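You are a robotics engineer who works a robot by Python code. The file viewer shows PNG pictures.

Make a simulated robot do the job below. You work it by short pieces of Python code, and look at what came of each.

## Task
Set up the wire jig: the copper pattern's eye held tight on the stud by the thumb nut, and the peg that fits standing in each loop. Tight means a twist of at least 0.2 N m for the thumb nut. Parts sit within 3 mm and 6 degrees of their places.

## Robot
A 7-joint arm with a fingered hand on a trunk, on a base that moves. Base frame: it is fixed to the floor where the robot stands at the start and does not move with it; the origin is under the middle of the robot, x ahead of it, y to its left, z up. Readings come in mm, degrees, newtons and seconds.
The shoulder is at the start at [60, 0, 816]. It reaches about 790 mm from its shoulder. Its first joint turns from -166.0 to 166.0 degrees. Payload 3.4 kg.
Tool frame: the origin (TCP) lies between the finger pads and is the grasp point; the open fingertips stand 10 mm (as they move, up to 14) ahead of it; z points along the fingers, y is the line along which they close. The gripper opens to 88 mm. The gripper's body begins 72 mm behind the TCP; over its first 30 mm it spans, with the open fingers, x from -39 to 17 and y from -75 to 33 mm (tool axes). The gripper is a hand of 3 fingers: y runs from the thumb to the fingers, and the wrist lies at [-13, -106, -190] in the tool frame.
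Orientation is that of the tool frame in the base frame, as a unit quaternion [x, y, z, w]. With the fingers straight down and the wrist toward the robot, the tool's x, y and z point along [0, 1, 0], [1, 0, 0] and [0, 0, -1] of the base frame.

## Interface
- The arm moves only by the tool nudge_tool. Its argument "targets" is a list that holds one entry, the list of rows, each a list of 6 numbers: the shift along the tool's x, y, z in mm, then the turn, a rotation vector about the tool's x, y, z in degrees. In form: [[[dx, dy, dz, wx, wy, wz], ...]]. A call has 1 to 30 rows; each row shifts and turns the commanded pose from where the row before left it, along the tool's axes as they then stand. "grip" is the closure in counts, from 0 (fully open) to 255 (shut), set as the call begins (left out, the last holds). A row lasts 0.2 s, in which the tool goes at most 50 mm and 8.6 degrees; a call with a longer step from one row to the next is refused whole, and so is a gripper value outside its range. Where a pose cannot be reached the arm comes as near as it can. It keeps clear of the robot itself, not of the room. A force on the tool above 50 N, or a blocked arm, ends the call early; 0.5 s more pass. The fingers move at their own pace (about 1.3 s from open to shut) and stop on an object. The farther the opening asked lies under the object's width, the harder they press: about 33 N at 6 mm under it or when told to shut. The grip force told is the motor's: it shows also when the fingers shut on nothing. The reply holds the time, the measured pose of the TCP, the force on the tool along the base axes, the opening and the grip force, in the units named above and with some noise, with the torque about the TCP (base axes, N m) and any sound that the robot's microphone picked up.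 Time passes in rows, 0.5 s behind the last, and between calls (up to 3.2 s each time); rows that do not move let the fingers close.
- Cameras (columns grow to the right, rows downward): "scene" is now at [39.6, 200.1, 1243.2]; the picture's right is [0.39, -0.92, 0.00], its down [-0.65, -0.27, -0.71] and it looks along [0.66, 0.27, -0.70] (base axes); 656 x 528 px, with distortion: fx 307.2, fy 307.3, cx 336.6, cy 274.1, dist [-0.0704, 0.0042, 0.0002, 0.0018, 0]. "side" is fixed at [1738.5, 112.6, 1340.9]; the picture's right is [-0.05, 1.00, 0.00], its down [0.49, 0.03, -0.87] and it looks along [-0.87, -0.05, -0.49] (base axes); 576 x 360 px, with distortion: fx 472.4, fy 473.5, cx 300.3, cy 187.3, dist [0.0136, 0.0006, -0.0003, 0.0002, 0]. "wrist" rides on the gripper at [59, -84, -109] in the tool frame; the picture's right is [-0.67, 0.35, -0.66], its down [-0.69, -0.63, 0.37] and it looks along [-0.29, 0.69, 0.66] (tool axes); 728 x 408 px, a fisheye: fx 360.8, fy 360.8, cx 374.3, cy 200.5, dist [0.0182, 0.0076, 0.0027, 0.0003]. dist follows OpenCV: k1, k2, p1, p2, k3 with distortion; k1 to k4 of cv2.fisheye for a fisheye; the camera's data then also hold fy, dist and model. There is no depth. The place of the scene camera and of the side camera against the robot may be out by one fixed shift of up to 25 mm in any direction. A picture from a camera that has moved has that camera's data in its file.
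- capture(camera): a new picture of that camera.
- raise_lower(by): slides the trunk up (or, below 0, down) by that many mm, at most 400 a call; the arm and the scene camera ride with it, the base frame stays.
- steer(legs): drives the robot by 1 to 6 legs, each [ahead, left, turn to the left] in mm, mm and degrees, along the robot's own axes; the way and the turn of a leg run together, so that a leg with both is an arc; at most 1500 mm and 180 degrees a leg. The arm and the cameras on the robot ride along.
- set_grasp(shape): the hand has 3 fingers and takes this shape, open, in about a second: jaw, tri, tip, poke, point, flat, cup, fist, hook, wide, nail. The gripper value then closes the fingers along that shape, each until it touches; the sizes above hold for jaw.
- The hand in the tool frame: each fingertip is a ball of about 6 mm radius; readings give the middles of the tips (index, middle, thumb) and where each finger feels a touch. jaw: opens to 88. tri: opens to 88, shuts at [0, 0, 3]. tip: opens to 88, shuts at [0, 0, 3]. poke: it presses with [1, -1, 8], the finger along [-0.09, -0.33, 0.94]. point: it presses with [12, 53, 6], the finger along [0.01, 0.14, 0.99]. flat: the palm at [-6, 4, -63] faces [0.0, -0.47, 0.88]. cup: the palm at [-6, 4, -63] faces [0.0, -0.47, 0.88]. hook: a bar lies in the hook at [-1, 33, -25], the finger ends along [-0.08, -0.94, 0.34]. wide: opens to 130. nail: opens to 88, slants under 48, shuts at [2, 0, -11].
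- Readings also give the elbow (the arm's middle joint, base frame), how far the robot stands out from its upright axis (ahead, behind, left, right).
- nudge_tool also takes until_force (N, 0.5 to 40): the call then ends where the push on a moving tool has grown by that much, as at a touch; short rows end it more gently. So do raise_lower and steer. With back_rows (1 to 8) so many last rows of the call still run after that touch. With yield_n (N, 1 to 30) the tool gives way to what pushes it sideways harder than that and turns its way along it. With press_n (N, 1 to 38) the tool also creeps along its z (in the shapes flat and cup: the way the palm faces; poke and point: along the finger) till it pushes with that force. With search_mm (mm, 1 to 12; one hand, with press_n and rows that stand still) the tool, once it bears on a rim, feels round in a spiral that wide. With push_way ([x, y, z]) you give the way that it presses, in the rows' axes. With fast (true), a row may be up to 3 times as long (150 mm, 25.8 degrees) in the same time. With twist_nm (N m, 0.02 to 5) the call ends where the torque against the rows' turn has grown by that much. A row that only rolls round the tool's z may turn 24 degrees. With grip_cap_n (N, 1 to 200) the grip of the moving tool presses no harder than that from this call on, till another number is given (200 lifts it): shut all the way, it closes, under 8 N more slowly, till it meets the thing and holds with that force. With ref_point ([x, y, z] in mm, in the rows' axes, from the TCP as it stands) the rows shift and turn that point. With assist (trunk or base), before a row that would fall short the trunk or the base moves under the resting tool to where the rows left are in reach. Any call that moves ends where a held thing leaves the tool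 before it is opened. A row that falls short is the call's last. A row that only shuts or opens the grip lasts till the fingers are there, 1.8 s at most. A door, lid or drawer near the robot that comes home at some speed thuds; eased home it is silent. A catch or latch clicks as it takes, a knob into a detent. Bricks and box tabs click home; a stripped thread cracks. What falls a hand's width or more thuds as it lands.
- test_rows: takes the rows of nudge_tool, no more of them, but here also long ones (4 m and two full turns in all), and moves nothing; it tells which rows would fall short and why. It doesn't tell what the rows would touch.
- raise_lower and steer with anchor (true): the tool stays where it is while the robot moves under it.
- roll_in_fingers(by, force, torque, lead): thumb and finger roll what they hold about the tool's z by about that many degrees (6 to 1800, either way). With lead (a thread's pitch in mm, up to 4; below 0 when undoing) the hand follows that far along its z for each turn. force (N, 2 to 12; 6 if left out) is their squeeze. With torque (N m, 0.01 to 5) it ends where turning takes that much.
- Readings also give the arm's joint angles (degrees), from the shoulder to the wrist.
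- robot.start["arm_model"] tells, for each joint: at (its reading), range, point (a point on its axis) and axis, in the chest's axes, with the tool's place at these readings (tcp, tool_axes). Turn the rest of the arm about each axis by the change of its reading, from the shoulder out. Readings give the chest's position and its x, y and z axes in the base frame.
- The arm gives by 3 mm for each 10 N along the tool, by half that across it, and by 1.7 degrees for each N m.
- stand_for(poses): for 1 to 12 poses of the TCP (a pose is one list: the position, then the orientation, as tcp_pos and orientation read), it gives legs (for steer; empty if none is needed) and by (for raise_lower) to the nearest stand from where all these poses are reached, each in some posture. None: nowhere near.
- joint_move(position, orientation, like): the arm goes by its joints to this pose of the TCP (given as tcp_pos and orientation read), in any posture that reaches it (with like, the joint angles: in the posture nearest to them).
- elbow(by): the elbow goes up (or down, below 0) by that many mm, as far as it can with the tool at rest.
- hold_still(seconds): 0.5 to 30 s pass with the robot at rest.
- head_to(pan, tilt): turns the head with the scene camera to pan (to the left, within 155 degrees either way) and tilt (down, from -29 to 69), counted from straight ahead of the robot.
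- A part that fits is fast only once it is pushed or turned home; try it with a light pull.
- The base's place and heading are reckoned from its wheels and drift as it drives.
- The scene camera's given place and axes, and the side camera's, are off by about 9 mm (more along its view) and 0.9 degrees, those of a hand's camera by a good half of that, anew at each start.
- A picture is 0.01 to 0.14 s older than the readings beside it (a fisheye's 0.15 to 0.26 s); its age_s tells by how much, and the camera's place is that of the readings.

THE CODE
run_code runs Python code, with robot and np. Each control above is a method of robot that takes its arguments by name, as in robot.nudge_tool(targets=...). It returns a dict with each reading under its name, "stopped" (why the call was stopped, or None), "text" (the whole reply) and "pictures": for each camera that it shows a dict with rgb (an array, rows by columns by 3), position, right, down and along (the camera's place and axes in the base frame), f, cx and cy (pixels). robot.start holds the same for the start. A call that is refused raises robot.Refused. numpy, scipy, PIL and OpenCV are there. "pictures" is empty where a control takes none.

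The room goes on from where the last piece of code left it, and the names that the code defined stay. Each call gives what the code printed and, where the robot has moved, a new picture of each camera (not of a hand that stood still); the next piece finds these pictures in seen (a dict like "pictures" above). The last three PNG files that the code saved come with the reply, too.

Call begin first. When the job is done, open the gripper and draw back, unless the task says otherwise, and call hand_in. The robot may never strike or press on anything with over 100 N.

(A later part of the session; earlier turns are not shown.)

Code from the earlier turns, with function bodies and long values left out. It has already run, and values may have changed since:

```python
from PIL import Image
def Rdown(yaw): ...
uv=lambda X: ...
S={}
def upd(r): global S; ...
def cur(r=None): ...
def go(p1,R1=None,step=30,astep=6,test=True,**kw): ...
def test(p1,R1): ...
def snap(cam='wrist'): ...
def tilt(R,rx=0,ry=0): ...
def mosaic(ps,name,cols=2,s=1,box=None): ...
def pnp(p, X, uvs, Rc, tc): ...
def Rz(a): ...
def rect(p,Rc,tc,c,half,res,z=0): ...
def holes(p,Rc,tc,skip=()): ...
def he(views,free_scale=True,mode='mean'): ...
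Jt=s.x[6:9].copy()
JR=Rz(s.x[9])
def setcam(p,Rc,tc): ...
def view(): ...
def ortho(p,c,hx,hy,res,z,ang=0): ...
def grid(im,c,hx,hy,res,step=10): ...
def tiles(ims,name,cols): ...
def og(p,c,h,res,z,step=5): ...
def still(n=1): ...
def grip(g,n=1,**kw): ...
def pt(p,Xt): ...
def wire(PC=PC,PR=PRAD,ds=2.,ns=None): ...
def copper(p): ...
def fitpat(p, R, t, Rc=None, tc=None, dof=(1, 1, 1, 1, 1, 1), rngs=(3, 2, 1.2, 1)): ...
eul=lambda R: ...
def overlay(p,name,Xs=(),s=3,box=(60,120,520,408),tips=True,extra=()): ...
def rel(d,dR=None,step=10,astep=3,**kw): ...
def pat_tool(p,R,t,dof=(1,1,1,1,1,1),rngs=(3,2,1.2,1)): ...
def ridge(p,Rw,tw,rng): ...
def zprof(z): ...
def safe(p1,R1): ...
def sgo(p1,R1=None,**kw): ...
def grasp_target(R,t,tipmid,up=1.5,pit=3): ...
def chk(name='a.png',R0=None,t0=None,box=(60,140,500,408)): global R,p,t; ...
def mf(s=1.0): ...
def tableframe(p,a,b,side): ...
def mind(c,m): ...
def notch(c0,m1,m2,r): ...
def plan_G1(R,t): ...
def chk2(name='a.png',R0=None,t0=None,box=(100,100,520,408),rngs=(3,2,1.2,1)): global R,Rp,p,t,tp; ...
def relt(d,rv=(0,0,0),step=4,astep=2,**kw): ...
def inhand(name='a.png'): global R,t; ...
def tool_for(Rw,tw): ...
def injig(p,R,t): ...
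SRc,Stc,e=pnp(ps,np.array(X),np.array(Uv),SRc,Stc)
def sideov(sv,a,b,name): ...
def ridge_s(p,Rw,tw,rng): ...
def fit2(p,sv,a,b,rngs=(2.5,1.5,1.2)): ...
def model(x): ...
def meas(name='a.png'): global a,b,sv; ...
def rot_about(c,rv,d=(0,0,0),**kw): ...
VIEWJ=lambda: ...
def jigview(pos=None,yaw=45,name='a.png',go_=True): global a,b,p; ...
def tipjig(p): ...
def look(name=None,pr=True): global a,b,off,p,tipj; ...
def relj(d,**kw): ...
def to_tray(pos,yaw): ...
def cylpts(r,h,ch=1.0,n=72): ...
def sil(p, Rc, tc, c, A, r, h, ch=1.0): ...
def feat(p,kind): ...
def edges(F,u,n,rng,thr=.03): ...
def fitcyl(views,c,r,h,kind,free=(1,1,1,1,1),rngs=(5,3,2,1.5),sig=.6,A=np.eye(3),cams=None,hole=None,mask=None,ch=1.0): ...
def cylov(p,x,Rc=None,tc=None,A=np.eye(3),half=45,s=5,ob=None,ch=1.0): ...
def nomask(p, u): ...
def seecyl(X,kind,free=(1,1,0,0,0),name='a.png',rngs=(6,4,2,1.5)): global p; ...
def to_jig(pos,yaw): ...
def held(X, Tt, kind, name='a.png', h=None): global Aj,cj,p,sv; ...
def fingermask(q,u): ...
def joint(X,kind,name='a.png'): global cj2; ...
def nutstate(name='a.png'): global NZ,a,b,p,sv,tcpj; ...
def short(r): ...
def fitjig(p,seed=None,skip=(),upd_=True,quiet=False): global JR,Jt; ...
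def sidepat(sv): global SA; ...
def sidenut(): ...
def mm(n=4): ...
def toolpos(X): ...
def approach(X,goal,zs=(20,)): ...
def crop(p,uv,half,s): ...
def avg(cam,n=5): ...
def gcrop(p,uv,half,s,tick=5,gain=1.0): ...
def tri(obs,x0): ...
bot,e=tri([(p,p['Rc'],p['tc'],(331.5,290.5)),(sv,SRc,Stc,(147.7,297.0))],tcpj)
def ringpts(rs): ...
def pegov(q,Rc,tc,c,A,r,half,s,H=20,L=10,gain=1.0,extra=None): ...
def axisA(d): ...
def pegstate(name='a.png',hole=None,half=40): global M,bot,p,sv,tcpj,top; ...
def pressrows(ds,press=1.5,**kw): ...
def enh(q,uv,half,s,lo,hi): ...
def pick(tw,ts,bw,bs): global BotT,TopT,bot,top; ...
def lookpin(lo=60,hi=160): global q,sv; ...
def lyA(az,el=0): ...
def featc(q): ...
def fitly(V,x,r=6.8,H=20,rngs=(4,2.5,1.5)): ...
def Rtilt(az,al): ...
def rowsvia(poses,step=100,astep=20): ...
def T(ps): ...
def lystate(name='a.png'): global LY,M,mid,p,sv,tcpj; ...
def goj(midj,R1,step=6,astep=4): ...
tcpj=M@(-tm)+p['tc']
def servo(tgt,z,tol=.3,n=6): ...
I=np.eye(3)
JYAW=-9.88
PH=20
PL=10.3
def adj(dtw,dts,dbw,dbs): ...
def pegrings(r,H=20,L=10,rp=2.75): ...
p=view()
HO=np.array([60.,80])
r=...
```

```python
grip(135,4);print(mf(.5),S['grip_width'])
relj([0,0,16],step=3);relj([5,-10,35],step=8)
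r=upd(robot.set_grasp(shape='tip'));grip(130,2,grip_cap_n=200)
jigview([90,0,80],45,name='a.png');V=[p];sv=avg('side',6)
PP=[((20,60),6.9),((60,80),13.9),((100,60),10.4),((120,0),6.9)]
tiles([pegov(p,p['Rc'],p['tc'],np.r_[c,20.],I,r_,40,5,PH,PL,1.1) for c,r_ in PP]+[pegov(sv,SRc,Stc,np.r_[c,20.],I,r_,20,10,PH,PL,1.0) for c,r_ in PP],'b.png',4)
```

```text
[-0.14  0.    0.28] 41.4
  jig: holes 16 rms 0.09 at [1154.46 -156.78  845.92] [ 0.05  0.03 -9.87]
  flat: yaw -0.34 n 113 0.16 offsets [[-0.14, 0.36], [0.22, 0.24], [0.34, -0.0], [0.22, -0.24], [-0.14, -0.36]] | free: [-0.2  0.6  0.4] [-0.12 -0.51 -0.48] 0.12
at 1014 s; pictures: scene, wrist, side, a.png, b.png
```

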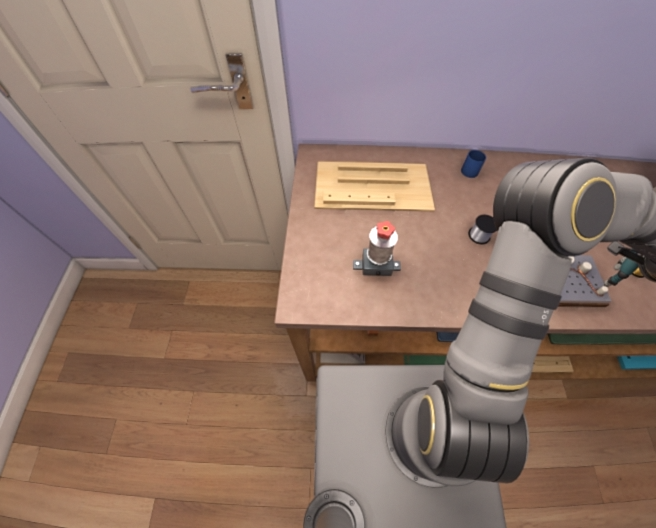

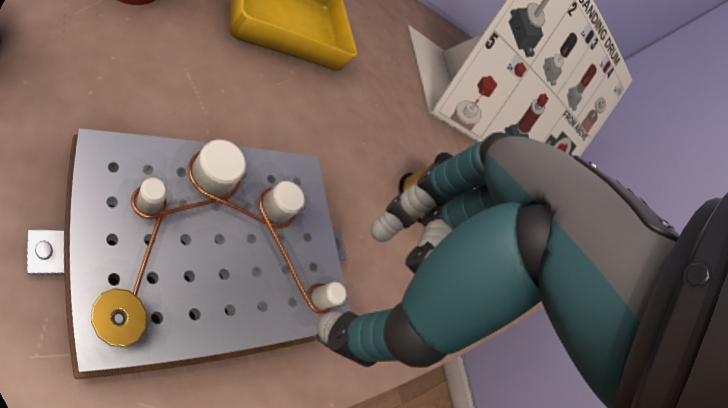

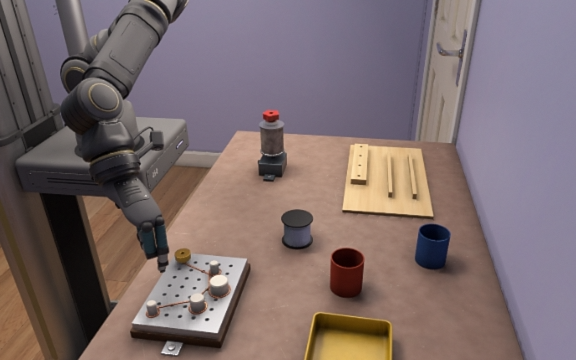

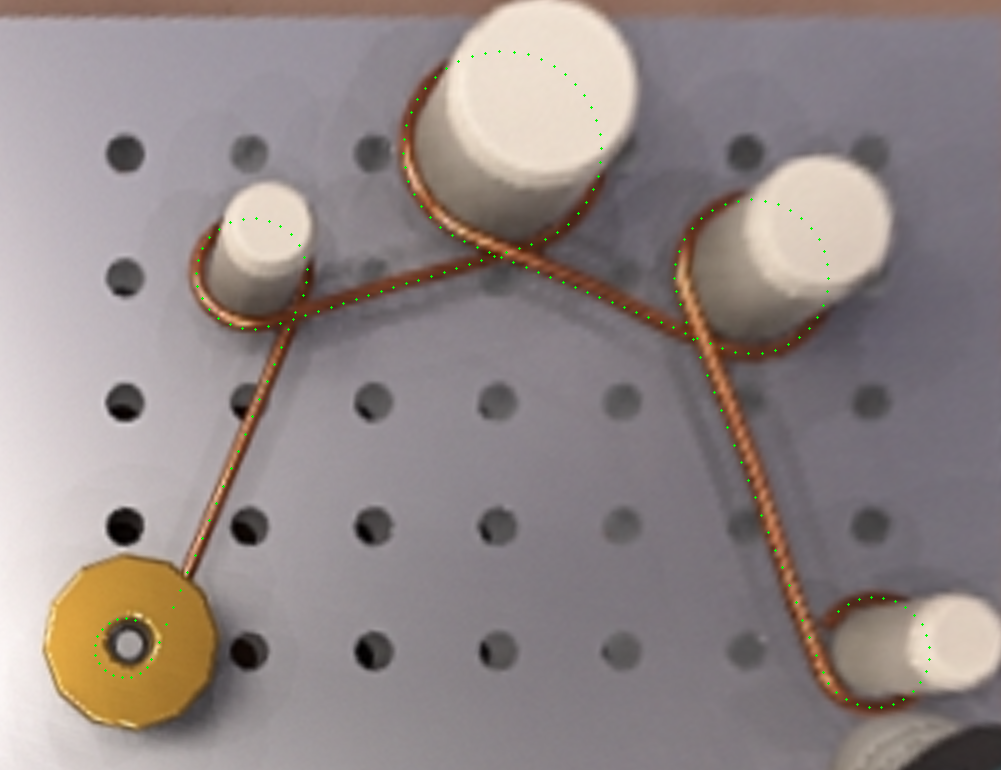

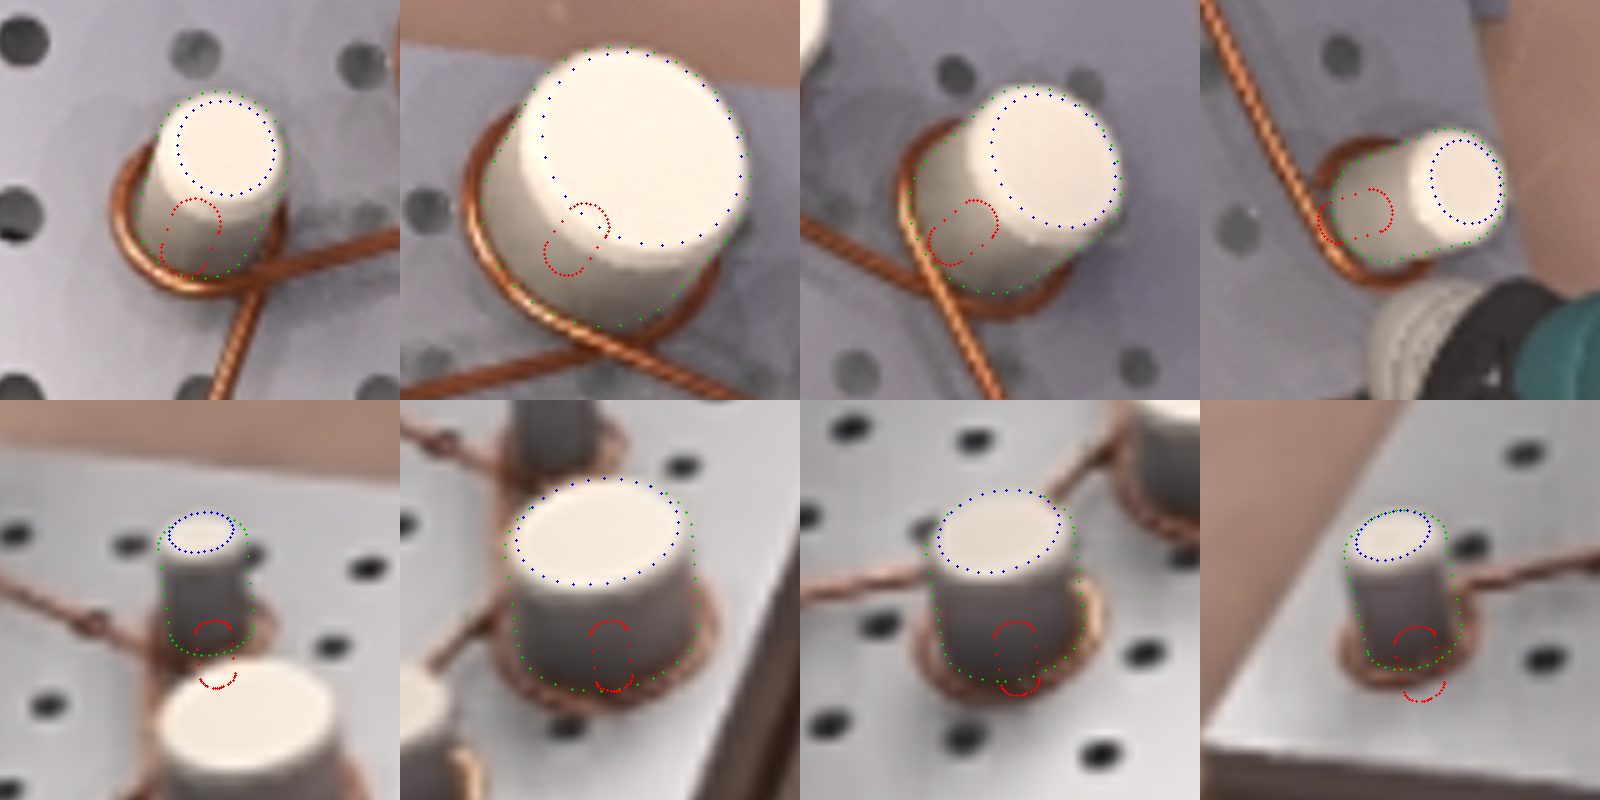

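```python
Rq=Rdown(JYAW+55)
sgo(Jt+JR@[0,0,80],Rq,step=15);sgo(Jt+JR@[0,0,36],Rq,step=8);nutstate(None)
relj(np.array([0,0,23])-tcpj,step=4,until_force=4);nutstate(None)
relj(np.array([0,.5,15.3])-tcpj,step=2,until_force=4);nutstate();print(S['joint angles'],S['elbow'])
```

```text
nut top 17.72 0.2 tcp in jig [-0.63 -1.48 34.72] | pattern yaw -0.42 eye [-0.15  0.3 ] L1 [0.28 0.15] L4 [-0.15 -0.57] 51 0.16 F [-0.11, -0.16, -0.13] M [0.01, 0.0, -0.02]
  nut top 17.82 0.29 tcp in jig [ 0.28  0.43 23.78] | pattern yaw -0.34 eye [-0.08  0.25] L1 [0.28 0.14] L4 [-0.08 -0.46] 49 0.1 F [0.39, -0.04, 0.44] M [0.03, 0.02, 0.0]
  nut top 17.86 0.31 tcp in jig [-0.55  0.41 15.32] | pattern yaw -0.36 eye [0.12 0.44] L1 [0.5  0.31] L4 [ 0.12 -0.33] 47 0.09 F [-0.04, 0.07, 0.03] M [-0.03, 0.01, -0.02]
[-2.2, 41.8, -64.8, 122.5, 103.0, 40.8, -95.6] [833.8, -207.9, 1235.2]
at 1021 s; pictures: scene, wrist, side, a.png
```

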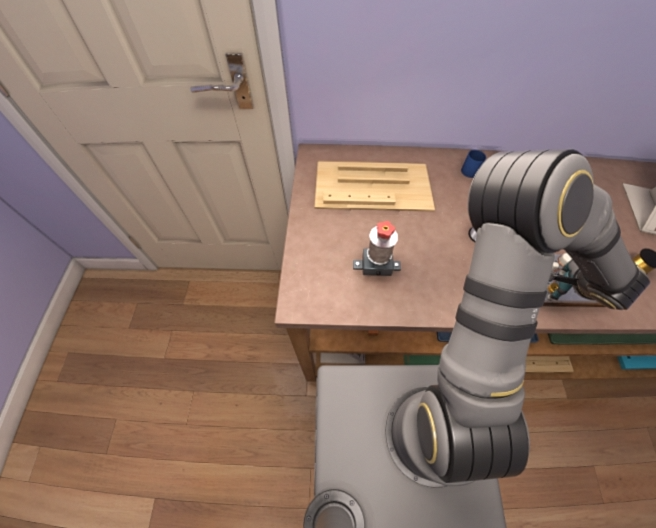

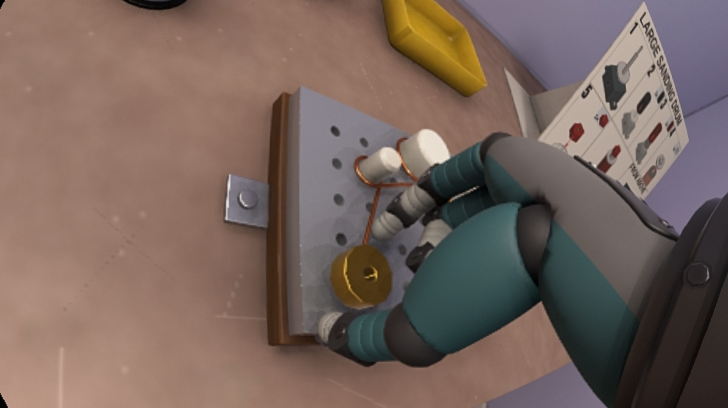

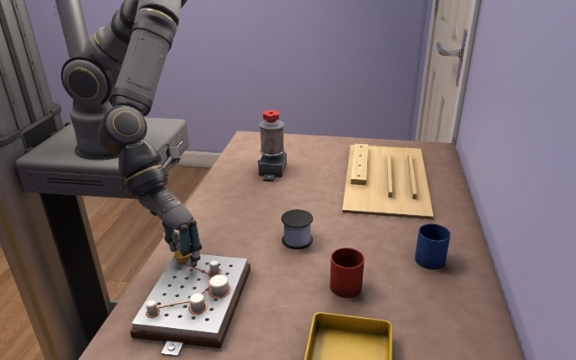

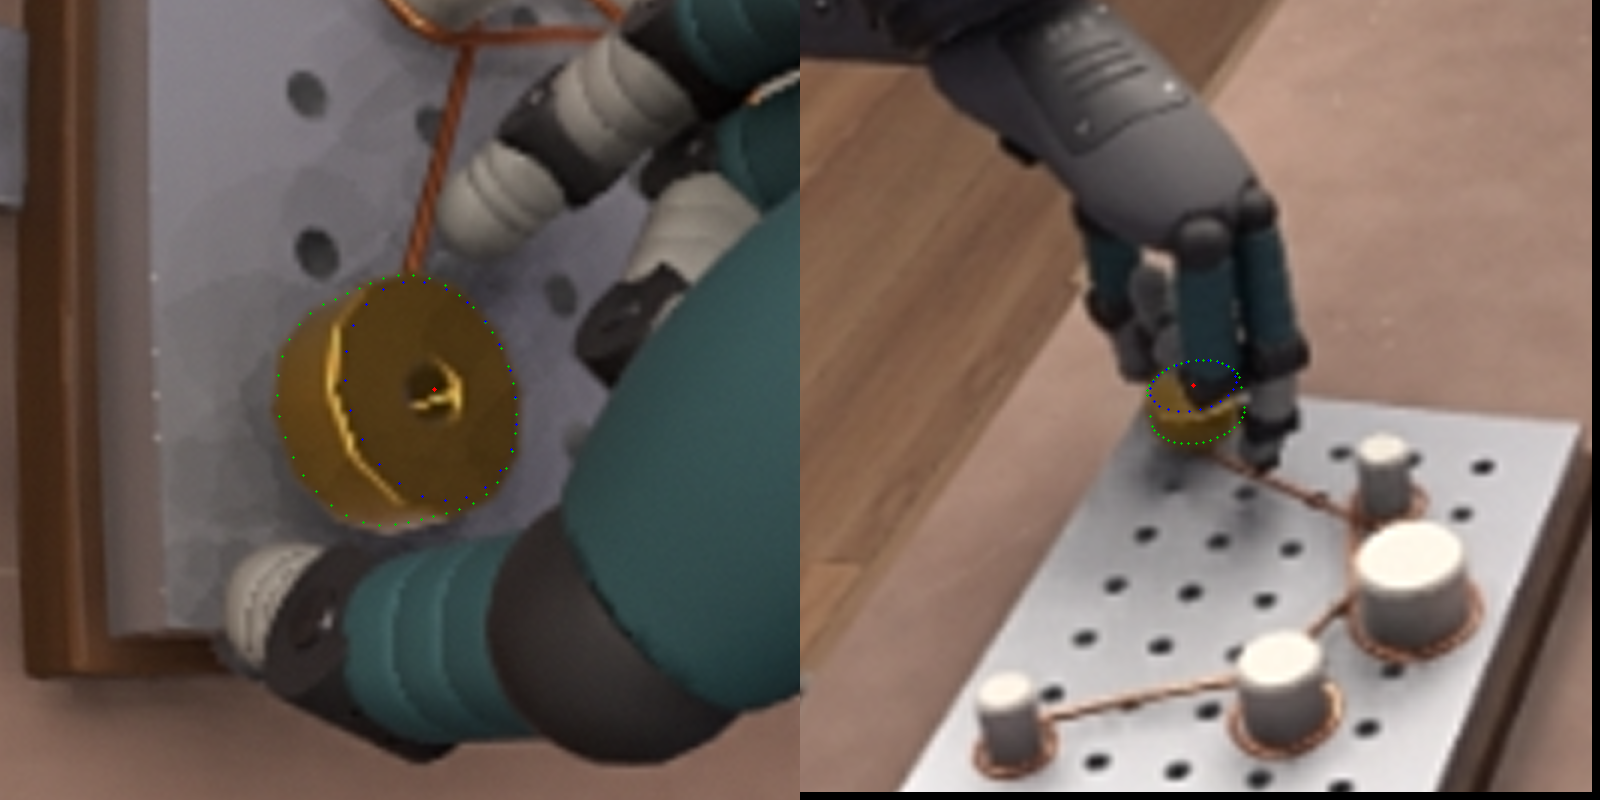

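```python
grip(255,4,grip_cap_n=200);F,M_=mm(3);print(F,M_.round(3).tolist(),S['gripper_force'])
y0=eul(cur()[1])[2]
for k in range(7):
    r=relt((0,0,0),(0,0,3),astep=1.5,twist_nm=0.3)
    F,M_=mm(4);print('turned %.1f'%(y0-eul(cur()[1])[2]),F,M_.round(3).tolist(),S['gripper_force'],[l for l in r['text'].split('\n') if 'sound' in l])
    if M_[2]>.28:break
grip(125,4);F,M_=mm(3);print('released',F,M_.round(3).tolist(),S['grip_width'])
relj([0,0,30],step=5);relj([0,0,40],step=10)
jigview([90,0,80],45,name='a.png')
```

```text
[-1.6  -1.19 -0.1 ] [0.013, 0.007, 0.007] 32.6
turned 3.0 [-2.37  1.19  0.48] [0.01, -0.005, 0.07] 32.9 []
turned 5.6 [-2.72 -1.33  0.47] [-0.008, 0.015, 0.158] 32.9 []
turned 8.4 [-0.77 -2.25  0.07] [0.025, 0.002, 0.235] 33.0 []
turned 11.2 [-0.79 -2.64 -0.05] [-0.008, -0.005, 0.292] 33.4 []
released [ 0.07 -0.11 -0.03] [-0.003, -0.013, -0.003] 44.4
  jig: holes 16 rms 0.1 at [1153.83 -156.67  845.79] [ 0.1   0.04 -9.88]
  flat: yaw -0.41 n 110 0.16 offsets [[-0.2, 0.41], [0.23, 0.26], [0.38, -0.03], [0.23, -0.32], [-0.2, -0.46]] | free: [-0.28  0.6   0.79] [-0.28 -0.36 -0.54] 0.11
at 1044 s; pictures: scene, wrist, side, a.png
```

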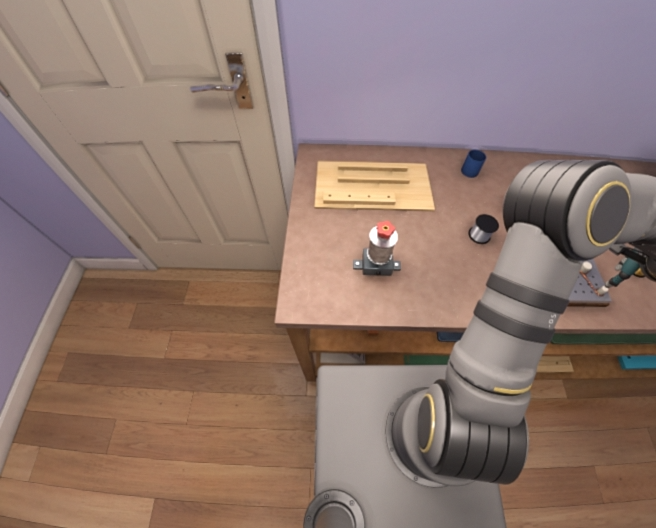

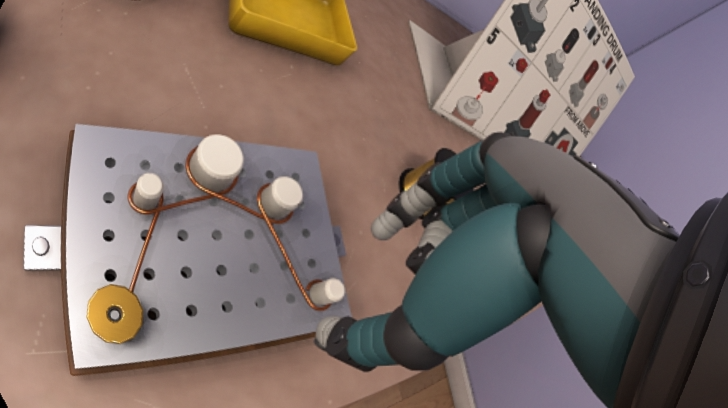

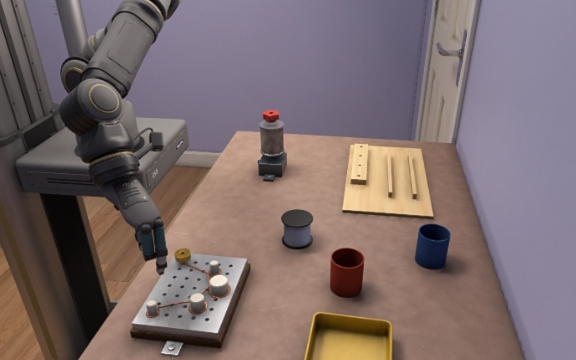

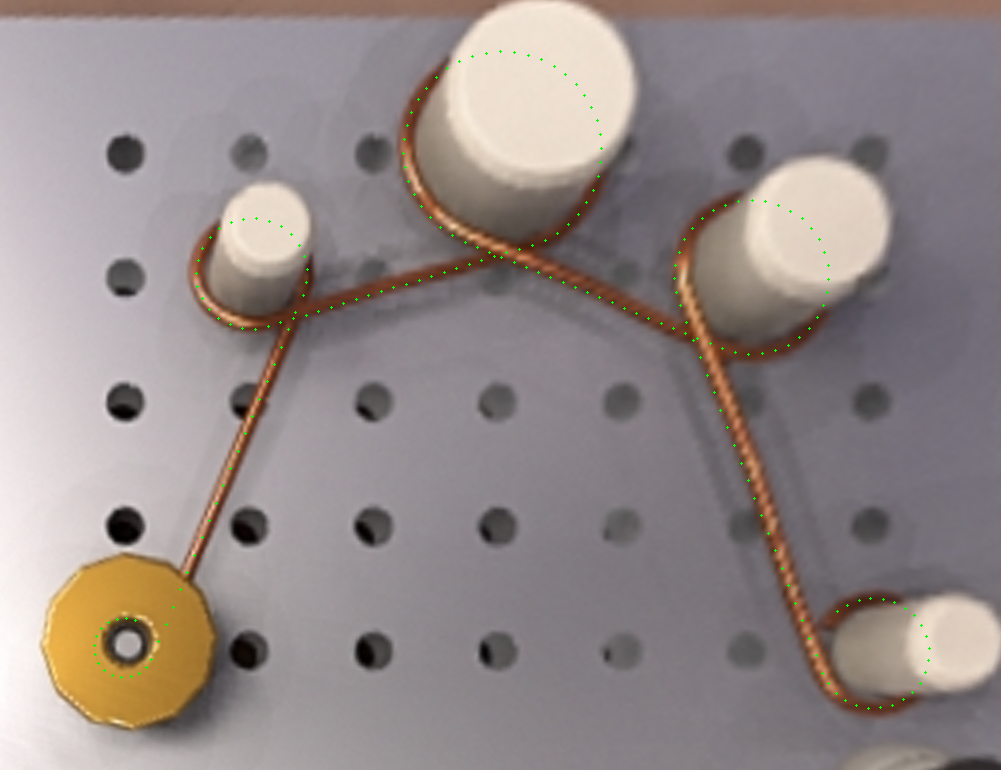

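```python
relj([0,0,70],step=15);grip(0,3)
sgo(Jt+JR@[110,-60,200],Rdown(JYAW+60),step=20)
r=upd(robot.hold_still(seconds=3));short(r);print(S['tcp_pos'])
sv=avg('side',4);Image.fromarray(sv['rgb']).resize((1152,720),Image.LANCZOS).save('a.png')
```

```text
['force: [-0.3, 0.6, -0.4]', 'mean force: [0.12, -0.07, 0.0]', 'moment: [-0.05, 0.02, 0.01]', 'grip_width: 82.6', 'gripper_force: 0.0']
[1250.3, -233.7, 1044.5]
at 1056 s; pictures: scene, wrist, side, a.png
```

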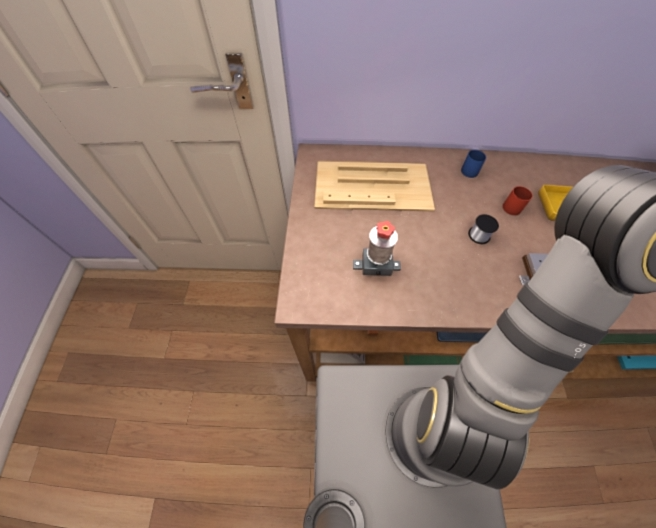

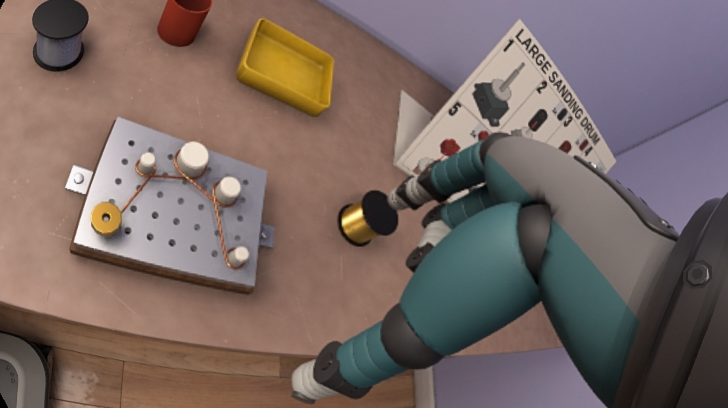

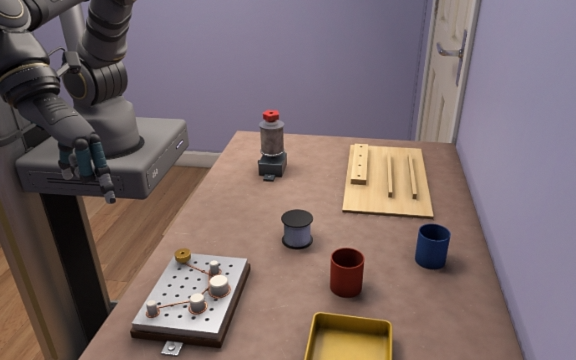

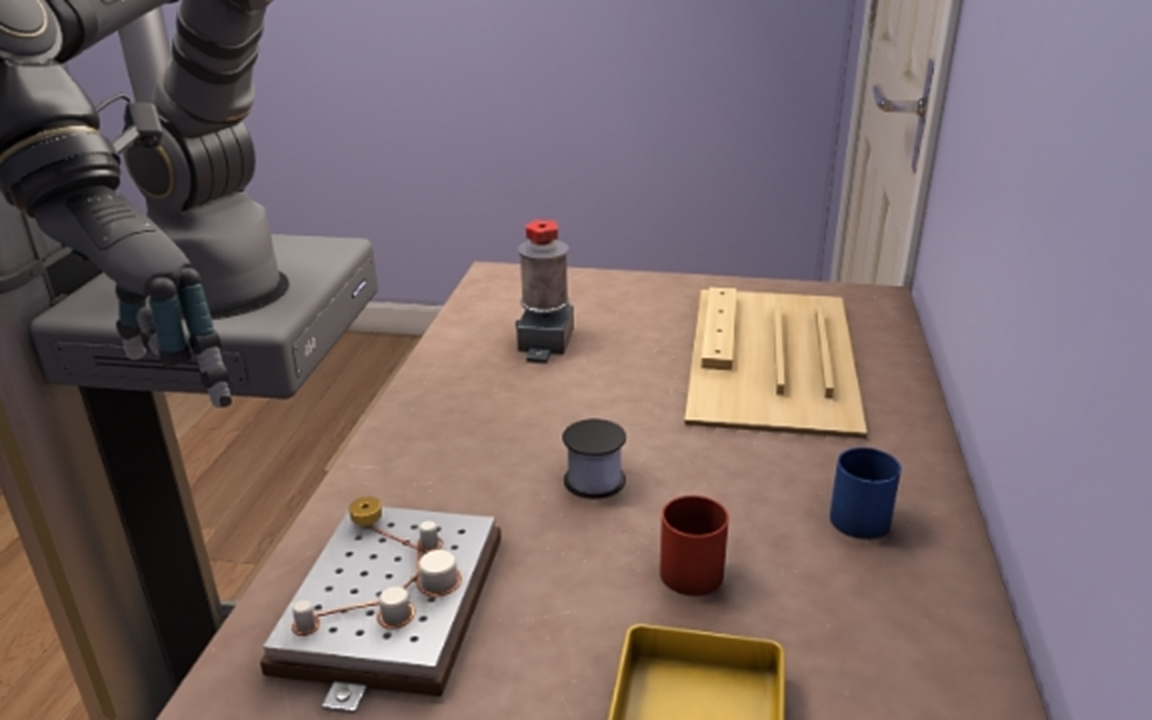

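Request:
hand_in()

```text
Handed in.
```

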